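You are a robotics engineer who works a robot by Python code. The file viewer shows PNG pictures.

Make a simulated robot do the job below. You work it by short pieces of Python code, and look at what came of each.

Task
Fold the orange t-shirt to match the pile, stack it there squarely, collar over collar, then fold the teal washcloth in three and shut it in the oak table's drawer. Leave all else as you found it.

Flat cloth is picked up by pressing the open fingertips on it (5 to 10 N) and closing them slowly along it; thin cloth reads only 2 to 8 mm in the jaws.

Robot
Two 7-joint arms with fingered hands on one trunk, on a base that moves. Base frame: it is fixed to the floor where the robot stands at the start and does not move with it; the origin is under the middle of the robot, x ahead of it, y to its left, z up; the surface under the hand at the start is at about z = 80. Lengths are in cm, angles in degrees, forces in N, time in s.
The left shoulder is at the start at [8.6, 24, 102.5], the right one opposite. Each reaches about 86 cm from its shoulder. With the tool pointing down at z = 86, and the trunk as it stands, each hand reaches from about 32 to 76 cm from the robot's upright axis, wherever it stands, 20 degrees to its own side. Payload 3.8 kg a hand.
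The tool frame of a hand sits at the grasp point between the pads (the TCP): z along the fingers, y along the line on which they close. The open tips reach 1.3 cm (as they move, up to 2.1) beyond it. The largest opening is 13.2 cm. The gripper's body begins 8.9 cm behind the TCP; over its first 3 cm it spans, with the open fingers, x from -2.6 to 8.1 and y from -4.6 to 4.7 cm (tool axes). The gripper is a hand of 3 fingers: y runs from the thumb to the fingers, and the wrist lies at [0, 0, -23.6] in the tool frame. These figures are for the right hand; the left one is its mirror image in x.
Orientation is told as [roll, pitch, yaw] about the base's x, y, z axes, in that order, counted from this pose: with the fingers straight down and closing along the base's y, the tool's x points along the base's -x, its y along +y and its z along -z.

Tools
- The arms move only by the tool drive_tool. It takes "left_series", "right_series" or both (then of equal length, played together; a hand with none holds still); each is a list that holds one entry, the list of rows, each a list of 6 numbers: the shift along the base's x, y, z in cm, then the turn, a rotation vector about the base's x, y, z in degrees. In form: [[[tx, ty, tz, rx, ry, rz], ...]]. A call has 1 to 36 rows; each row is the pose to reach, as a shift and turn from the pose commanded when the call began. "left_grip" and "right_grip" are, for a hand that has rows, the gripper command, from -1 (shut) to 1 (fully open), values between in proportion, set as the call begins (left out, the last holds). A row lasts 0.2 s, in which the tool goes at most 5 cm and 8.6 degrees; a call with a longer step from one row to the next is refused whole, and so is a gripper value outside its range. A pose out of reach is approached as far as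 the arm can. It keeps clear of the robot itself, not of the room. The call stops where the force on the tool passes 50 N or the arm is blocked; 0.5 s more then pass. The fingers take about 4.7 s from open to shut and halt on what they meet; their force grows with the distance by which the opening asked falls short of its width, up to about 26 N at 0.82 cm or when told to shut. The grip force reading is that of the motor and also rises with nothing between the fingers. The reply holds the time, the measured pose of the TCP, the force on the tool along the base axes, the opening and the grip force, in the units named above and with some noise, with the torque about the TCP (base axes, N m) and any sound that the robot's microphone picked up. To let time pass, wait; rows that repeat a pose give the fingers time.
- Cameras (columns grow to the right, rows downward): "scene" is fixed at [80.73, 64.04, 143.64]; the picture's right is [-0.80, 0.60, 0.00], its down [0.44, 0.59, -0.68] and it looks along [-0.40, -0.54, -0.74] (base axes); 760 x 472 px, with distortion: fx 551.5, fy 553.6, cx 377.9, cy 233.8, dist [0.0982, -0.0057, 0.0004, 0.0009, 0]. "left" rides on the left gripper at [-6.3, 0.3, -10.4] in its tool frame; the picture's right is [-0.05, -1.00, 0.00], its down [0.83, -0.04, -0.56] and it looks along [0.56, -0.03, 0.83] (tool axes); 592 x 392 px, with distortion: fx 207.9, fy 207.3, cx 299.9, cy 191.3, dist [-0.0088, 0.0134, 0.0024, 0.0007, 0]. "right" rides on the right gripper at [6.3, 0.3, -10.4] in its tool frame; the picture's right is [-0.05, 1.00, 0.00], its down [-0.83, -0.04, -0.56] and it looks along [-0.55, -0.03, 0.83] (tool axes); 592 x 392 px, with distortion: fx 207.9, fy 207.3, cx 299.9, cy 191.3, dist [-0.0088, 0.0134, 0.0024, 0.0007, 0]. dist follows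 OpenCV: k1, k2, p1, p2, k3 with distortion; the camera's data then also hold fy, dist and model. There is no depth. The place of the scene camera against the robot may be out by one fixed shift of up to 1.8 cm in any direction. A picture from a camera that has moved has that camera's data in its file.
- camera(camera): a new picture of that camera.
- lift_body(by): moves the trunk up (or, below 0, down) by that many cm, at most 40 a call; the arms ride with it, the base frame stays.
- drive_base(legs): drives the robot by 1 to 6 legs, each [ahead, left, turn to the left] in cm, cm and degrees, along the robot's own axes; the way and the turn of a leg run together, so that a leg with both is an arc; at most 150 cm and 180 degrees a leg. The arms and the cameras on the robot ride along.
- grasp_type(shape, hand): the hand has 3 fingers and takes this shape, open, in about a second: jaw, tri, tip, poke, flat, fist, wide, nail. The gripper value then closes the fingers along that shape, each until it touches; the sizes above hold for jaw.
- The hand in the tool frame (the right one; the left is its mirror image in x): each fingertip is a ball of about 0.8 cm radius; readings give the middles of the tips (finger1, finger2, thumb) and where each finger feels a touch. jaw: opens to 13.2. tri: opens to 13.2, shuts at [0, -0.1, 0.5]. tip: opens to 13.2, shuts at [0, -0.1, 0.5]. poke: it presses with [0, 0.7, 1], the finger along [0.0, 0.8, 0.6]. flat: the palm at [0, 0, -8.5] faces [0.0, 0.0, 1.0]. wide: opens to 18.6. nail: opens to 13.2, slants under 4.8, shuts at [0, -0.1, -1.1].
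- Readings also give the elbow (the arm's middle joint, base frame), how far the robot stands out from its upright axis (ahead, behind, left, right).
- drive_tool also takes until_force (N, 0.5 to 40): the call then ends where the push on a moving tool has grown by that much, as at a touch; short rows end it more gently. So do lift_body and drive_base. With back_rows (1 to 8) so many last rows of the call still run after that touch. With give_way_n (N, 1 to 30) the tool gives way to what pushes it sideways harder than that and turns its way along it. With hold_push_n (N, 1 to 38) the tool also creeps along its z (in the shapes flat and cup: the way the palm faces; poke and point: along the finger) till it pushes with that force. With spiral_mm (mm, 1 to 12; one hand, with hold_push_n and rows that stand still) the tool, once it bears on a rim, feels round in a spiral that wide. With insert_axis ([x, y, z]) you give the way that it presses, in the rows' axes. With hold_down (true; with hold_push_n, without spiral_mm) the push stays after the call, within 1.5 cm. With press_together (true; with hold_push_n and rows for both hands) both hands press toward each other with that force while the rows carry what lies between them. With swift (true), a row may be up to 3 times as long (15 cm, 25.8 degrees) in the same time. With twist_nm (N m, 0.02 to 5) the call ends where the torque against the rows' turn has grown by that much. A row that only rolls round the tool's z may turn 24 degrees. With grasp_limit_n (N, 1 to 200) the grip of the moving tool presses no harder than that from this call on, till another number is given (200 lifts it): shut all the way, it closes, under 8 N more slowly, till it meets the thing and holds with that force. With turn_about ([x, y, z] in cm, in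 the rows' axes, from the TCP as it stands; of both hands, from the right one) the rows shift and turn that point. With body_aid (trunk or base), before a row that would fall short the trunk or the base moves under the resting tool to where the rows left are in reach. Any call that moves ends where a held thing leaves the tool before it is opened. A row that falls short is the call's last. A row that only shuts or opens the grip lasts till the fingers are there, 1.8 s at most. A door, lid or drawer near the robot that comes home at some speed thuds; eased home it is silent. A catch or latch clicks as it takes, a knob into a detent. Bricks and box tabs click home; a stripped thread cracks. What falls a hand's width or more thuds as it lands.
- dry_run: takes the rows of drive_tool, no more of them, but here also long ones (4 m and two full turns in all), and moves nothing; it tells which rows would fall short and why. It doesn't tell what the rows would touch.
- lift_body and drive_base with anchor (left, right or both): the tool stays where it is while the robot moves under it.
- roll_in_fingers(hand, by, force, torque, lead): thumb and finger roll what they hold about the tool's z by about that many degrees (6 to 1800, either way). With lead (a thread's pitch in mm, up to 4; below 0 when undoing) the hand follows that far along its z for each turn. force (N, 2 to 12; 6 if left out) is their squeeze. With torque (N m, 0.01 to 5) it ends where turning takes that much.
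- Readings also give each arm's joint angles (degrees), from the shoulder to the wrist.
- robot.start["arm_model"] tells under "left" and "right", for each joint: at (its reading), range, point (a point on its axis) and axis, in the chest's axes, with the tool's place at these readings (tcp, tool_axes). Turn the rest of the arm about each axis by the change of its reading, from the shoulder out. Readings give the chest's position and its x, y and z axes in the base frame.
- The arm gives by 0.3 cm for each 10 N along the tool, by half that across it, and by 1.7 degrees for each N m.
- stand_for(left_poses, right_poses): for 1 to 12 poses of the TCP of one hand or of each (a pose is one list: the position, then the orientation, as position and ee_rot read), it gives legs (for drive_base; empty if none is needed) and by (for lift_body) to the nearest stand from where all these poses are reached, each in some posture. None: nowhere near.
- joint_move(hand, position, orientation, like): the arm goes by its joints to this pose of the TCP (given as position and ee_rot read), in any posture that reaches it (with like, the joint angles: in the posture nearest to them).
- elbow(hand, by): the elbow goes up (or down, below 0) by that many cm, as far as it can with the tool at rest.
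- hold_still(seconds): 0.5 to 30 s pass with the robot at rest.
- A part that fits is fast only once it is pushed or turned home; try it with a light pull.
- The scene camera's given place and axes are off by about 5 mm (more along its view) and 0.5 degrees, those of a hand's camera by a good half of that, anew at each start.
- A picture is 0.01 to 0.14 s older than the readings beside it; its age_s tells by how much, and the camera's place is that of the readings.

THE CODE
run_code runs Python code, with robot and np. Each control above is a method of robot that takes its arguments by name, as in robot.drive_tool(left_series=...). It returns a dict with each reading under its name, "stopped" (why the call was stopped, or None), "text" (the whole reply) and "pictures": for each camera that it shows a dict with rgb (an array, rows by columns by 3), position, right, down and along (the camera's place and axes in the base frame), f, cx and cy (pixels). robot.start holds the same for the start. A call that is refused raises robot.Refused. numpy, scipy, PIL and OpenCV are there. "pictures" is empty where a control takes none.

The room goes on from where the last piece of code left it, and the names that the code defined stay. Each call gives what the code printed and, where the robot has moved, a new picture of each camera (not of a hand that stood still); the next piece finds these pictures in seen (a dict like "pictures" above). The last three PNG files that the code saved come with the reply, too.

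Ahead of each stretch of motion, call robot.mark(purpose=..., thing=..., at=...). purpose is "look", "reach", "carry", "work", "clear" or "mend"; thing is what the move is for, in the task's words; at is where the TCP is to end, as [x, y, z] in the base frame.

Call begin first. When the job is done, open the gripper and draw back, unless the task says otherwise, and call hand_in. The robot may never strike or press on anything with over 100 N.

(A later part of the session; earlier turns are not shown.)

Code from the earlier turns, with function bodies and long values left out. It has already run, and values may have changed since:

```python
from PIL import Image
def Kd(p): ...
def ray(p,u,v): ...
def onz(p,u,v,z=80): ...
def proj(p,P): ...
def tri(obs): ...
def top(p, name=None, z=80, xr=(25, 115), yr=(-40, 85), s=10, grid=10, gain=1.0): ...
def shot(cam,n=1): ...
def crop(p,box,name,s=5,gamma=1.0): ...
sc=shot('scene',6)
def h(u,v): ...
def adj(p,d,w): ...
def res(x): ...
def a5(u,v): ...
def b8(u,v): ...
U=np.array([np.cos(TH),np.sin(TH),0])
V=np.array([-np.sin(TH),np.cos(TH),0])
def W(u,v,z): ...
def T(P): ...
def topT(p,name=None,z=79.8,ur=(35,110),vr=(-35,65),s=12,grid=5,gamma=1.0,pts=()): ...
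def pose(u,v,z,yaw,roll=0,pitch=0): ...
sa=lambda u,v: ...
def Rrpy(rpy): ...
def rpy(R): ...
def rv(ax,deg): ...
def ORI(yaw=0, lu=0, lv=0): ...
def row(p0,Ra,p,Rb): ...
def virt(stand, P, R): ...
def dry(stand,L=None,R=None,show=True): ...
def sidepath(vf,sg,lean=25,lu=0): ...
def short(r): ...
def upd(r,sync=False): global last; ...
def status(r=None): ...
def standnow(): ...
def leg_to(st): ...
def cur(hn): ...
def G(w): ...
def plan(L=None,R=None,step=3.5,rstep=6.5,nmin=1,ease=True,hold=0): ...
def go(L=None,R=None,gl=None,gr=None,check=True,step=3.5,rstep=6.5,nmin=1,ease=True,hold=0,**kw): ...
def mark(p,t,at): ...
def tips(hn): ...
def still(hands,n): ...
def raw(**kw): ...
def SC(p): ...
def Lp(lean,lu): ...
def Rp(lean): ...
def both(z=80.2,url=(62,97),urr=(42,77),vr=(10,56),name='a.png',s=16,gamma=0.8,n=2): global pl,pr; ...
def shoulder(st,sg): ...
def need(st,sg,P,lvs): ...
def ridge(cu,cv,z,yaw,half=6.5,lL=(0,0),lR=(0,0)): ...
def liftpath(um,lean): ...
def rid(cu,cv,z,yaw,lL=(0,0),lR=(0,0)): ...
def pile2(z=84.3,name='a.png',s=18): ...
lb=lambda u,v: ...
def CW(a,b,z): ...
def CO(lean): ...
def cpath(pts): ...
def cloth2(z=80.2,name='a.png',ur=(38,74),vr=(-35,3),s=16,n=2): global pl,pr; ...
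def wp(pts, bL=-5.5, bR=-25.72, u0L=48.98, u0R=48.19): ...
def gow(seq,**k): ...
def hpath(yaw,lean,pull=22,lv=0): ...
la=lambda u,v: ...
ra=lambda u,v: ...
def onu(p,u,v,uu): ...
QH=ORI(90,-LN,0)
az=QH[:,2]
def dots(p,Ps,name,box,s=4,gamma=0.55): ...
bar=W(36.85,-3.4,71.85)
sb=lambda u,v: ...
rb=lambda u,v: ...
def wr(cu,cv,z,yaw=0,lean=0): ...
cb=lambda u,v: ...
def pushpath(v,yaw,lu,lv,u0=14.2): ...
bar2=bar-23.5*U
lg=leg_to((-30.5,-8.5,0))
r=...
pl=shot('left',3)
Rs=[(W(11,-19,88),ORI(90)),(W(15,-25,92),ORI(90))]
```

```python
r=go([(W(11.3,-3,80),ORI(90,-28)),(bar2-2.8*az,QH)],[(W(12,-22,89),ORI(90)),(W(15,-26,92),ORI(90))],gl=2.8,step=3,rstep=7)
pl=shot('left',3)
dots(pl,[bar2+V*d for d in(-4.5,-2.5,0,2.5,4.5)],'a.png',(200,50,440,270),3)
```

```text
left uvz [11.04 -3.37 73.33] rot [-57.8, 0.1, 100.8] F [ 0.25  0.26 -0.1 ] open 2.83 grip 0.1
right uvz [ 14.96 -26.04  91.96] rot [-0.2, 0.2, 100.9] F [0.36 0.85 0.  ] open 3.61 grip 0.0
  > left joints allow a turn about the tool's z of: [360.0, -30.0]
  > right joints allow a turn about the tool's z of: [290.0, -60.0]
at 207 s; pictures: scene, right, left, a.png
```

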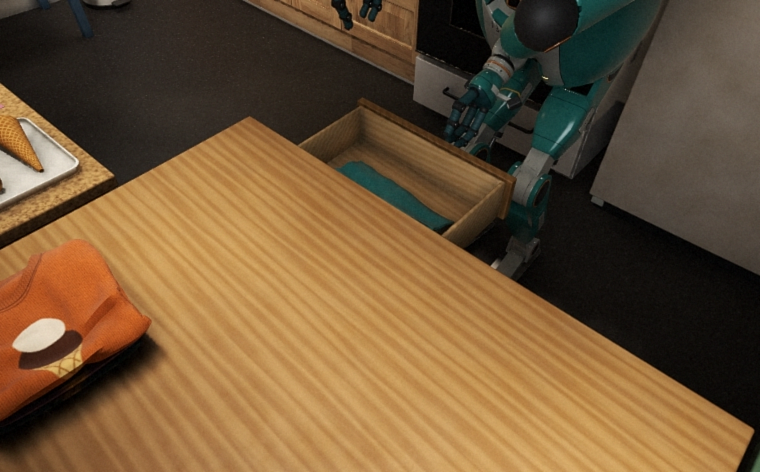

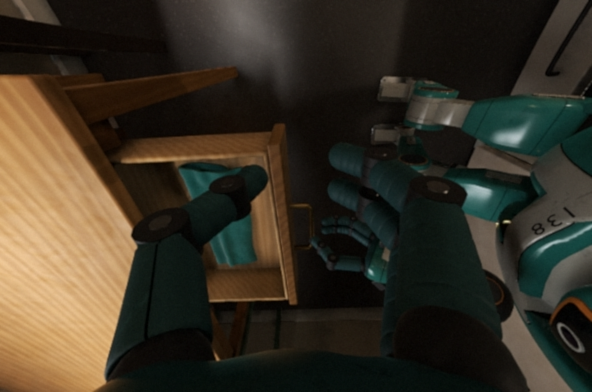

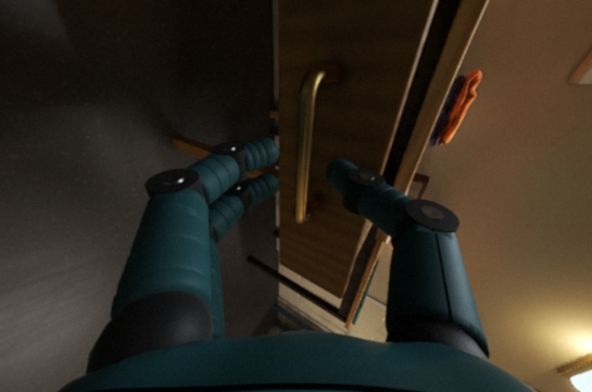

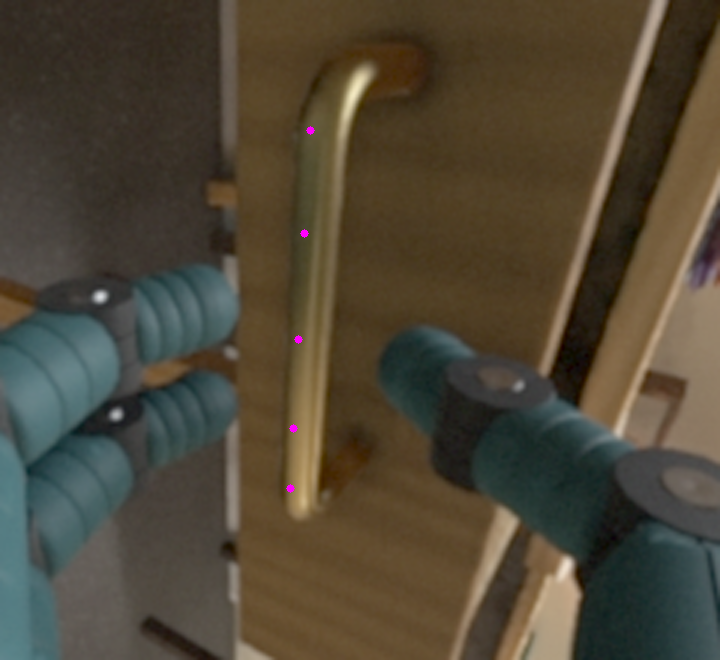

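```python
mark('work','oak table drawer',W(38.5,-3.4,71.2))
r=go([(W(14.3,-3.4,71.3),QH),(W(20,-3.4,71.2),QH),(W(35.5,-3.4,71.2),QH)],None,step=1.3)
pr=shot('right',2);pl=shot('left',2)
crop(pl,(200,30,480,290),'a.png',3,0.55);
```

```text
left uvz [35.47 -3.42 71.17] rot [-58.4, -0.4, 100.7] F [-0.86 -0.24  0.1 ] open 2.77 grip 0.1
right uvz [ 14.94 -26.05  91.96] rot [-0.2, 0.2, 100.9] F [-0.06  0.22 -0.2 ] open 3.61 grip 0.1
  > left joints allow a turn about the tool's z of: [320.0, -50.0]
at 212 s; pictures: scene, left, a.png
```

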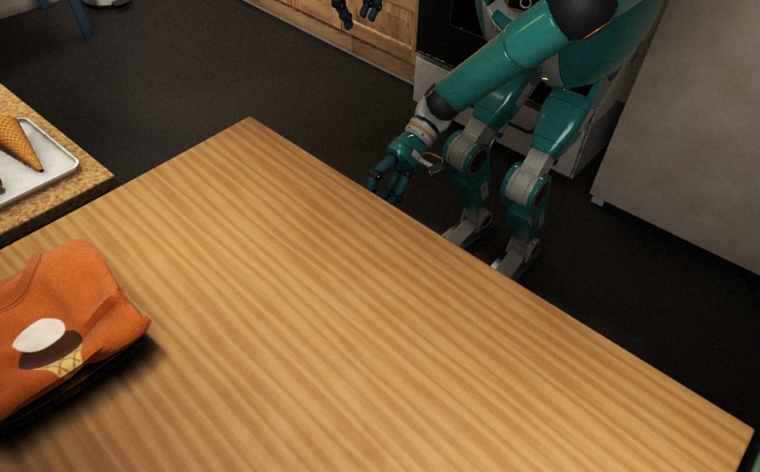

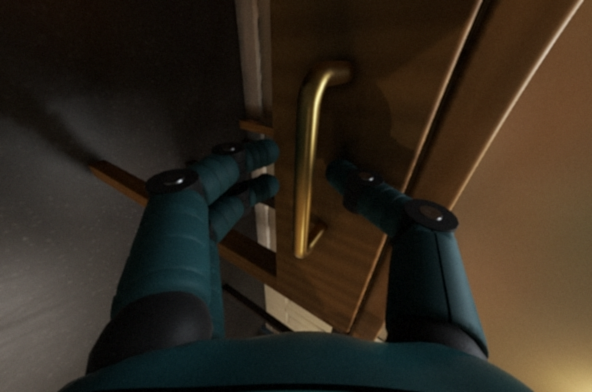

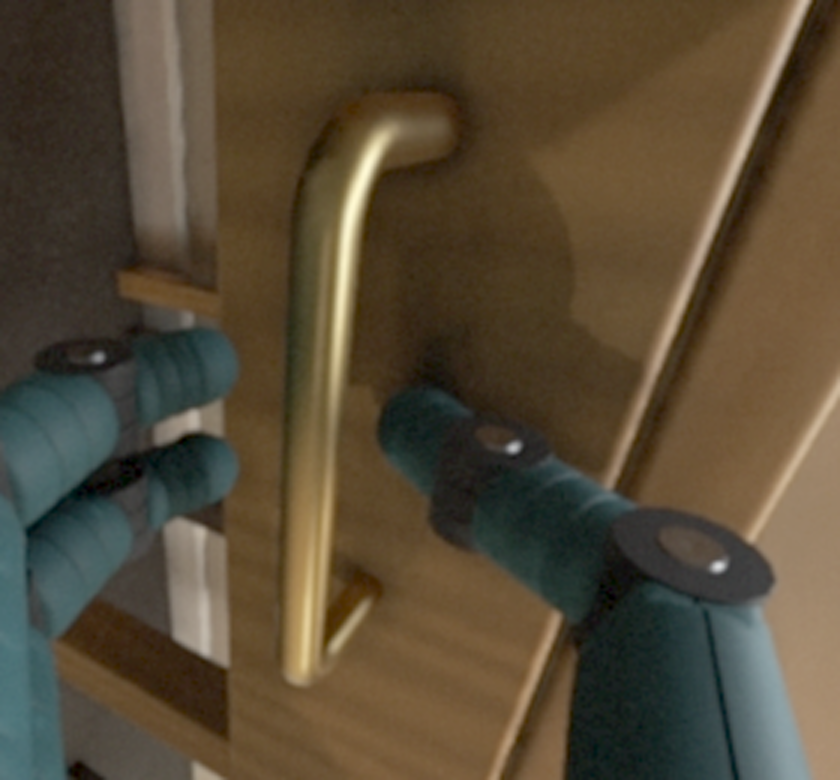

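```python
r=go([(W(39.6,-3.4,71.2),QH)],None,step=0.35,ease=False,until_force=9)
pl=shot('left',3)
dots(pl,[bar+V*d for d in(-4.5,-2.5,0,2.5,4.5)],'a.png',(200,30,480,290),3)
```

```text
STOPPED: stopped in row 10 (left hand): the force on the tool changed by as much as was asked; the commanded pose now lies on the row's line, as far along as the tool got
left uvz [37.72 -3.47 71.14] rot [-57.9, -0.1, 100.7] F [-4.85  0.71 -0.3 ] open 2.79 grip 0.0
right uvz [ 14.92 -26.04  91.98] rot [-0.2, 0.2, 100.9] F [ 0.25  0.26 -0.5 ] open 3.61 grip 0.0
  > left joints allow a turn about the tool's z of: [320.0, -60.0]
  > heard: thud
  > stopped in row 10 (left hand): the force on the tool changed by as much as was asked; the commanded pose now lies on the row's line, as far along as the tool got
at 215 s; pictures: scene, left, a.png
```

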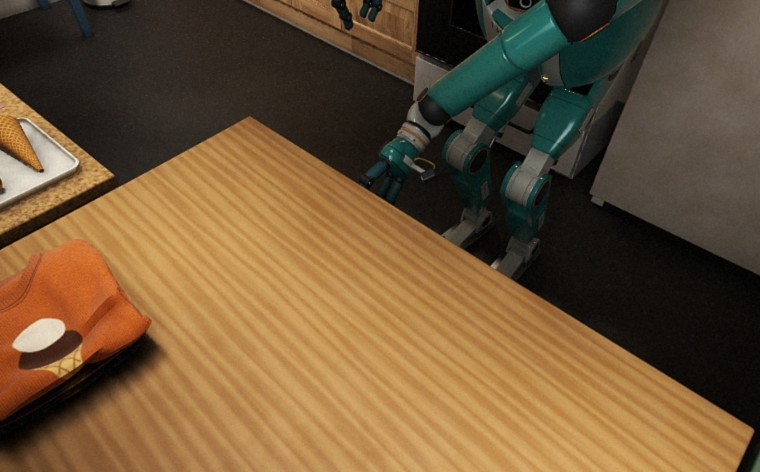

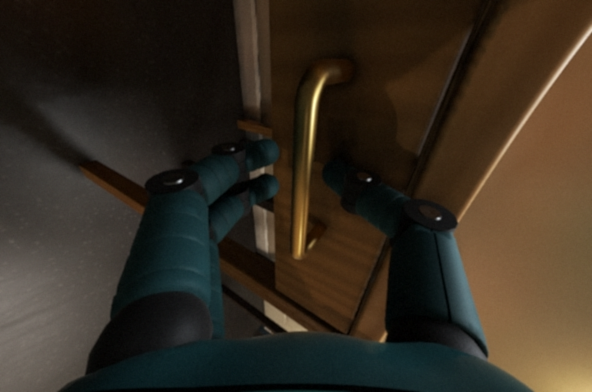

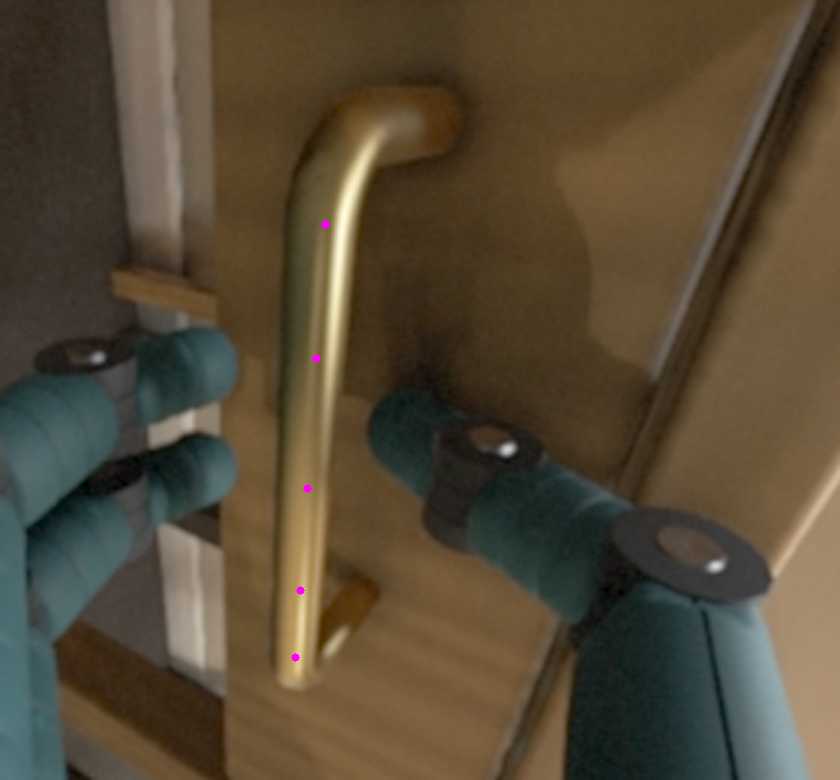

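```python
mark('clear','oak table drawer',W(23,6,92))
p2,Q2=cur('left')
r=go([(p2-0.8*U-4.5*az,Q2)],None,step=1.6)
r=go([(W(26,0,80),ORI(90,-35)),(W(23,6.5,92),ORI(90,0))],[(W(15,-26,92),ORI(90)),(W(15,-26,92),ORI(90))],gl=13.2,gr=13.2,nmin=18)
pl=shot('left',4);pr=shot('right',4);ps=shot('scene',4)
dots(pl,[bar+V*d for d in(-4.5,-2.5,0,2.5,4.5)]+[W(40.85,16.17,65.87)],'a.png',(300,0,592,300),3)
dots(pr,[bar+V*d for d in(-4.5,-2.5,0,2.5,4.5)]+[W(41,-22.8,65.3)],'b.png',(0,0,300,330),3)
Image.fromarray(np.hstack([crop(sc,(0,60,260,450),'c.png',2.5,0.7),crop(ps,(0,60,260,450),'c.png',2.5,0.7)])).save('c.png')
```

```text
left uvz [33.25 -3.4  73.59] rot [-58.0, 0.0, 100.7] F [ 0.31  0.04 -0.1 ] open 2.83 grip 0.1
right uvz [ 14.95 -26.05  91.93] rot [-0.2, 0.2, 100.9] F [ 0.49  0.42 -0.2 ] open 3.61 grip 0.1
  > left joints allow a turn about the tool's z of: [330.0, -60.0]
left uvz [23.    6.46 91.92] rot [0.2, 0.2, 100.5] F [-0.14  0.33  0.  ] open 13.19 grip 0.0
right uvz [ 15.04 -25.96  92.04] rot [-0.2, 0.2, 100.9] F [ 0.06  0.29 -0.3 ] open 13.19 grip 0.1
  > left joints allow a turn about the tool's z of: [230.0, -130.0]
  > right joints allow a turn about the tool's z of: [290.0, -60.0]
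at 220 s; pictures: scene, right, left, a.png, b.png, c.png
```

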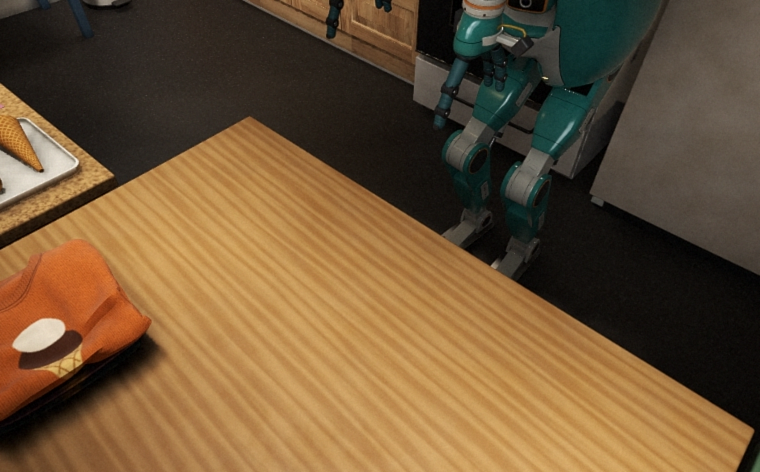

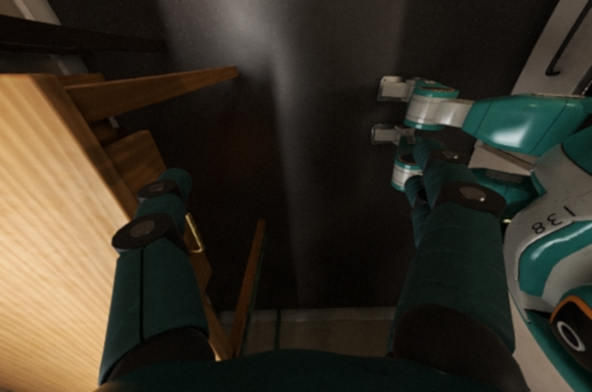

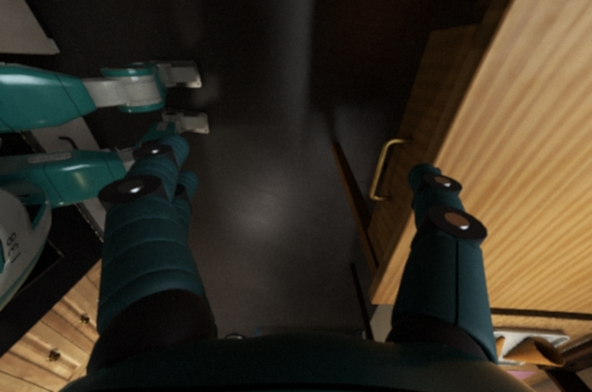

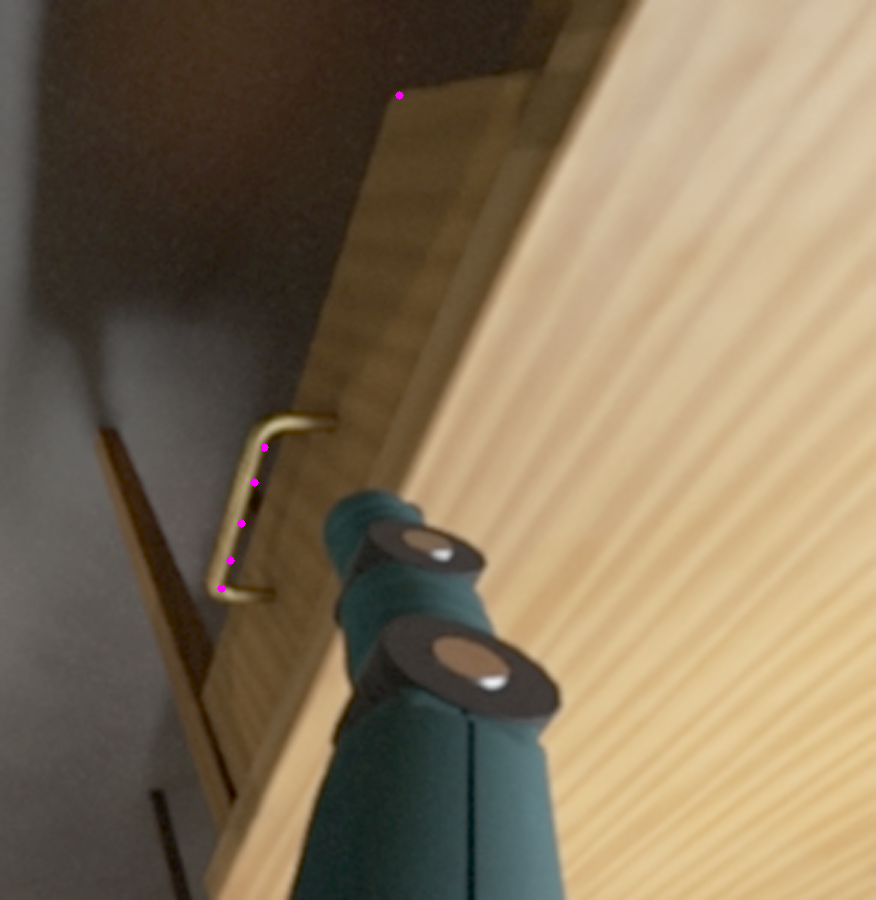

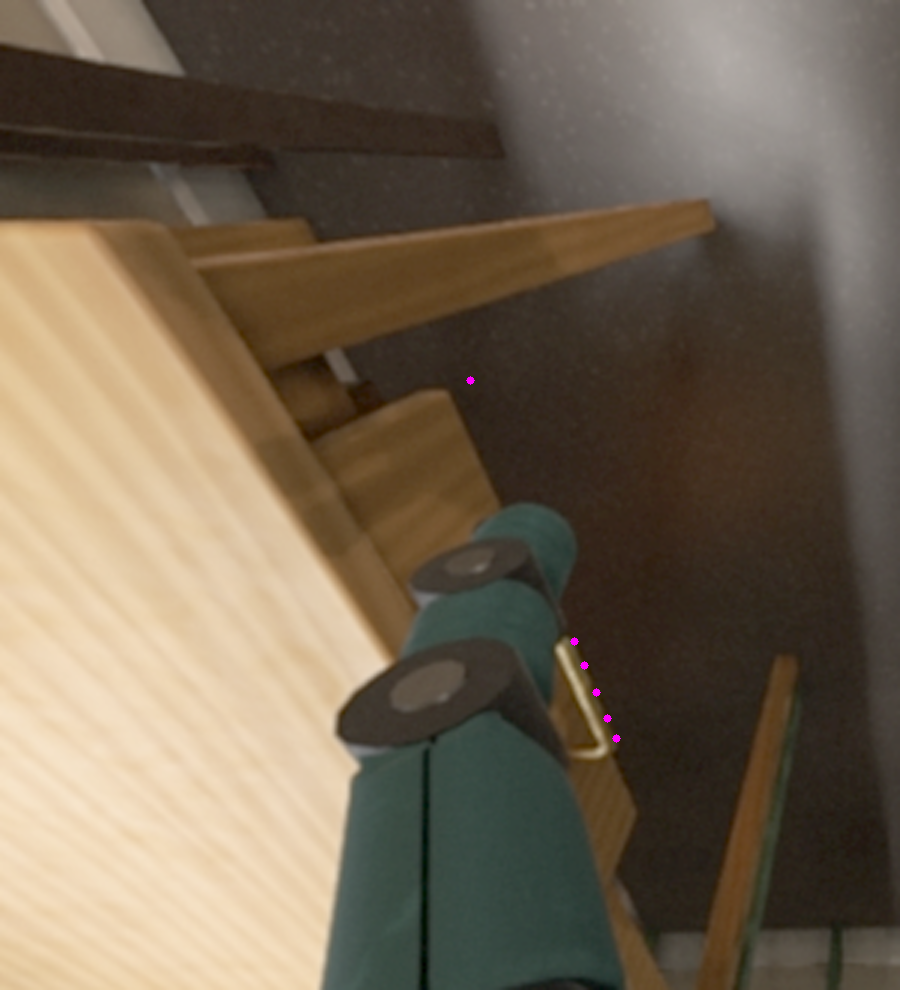

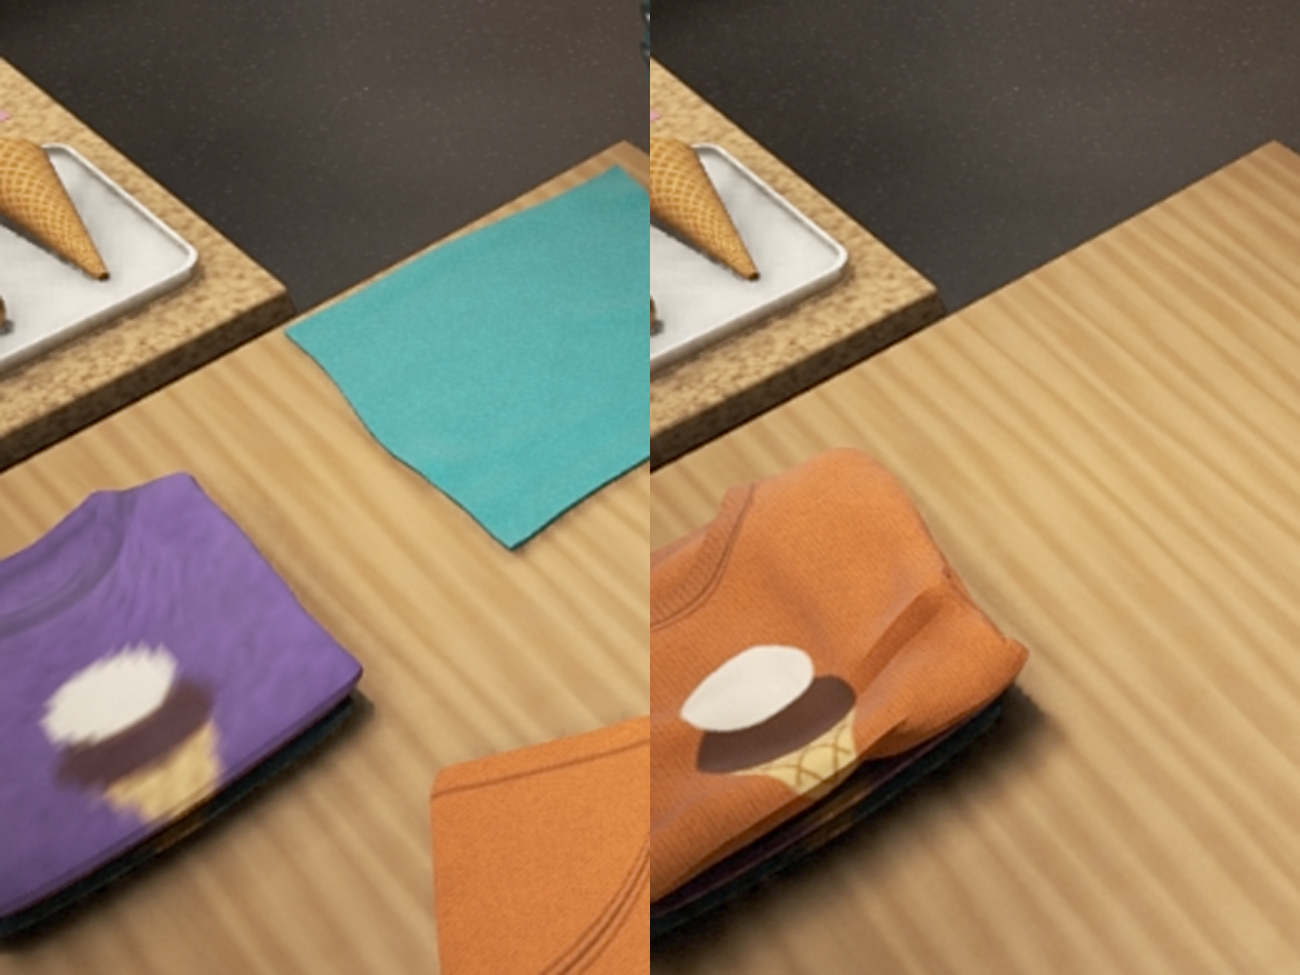

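Request:
hand_in()

```text
Handed in.
```

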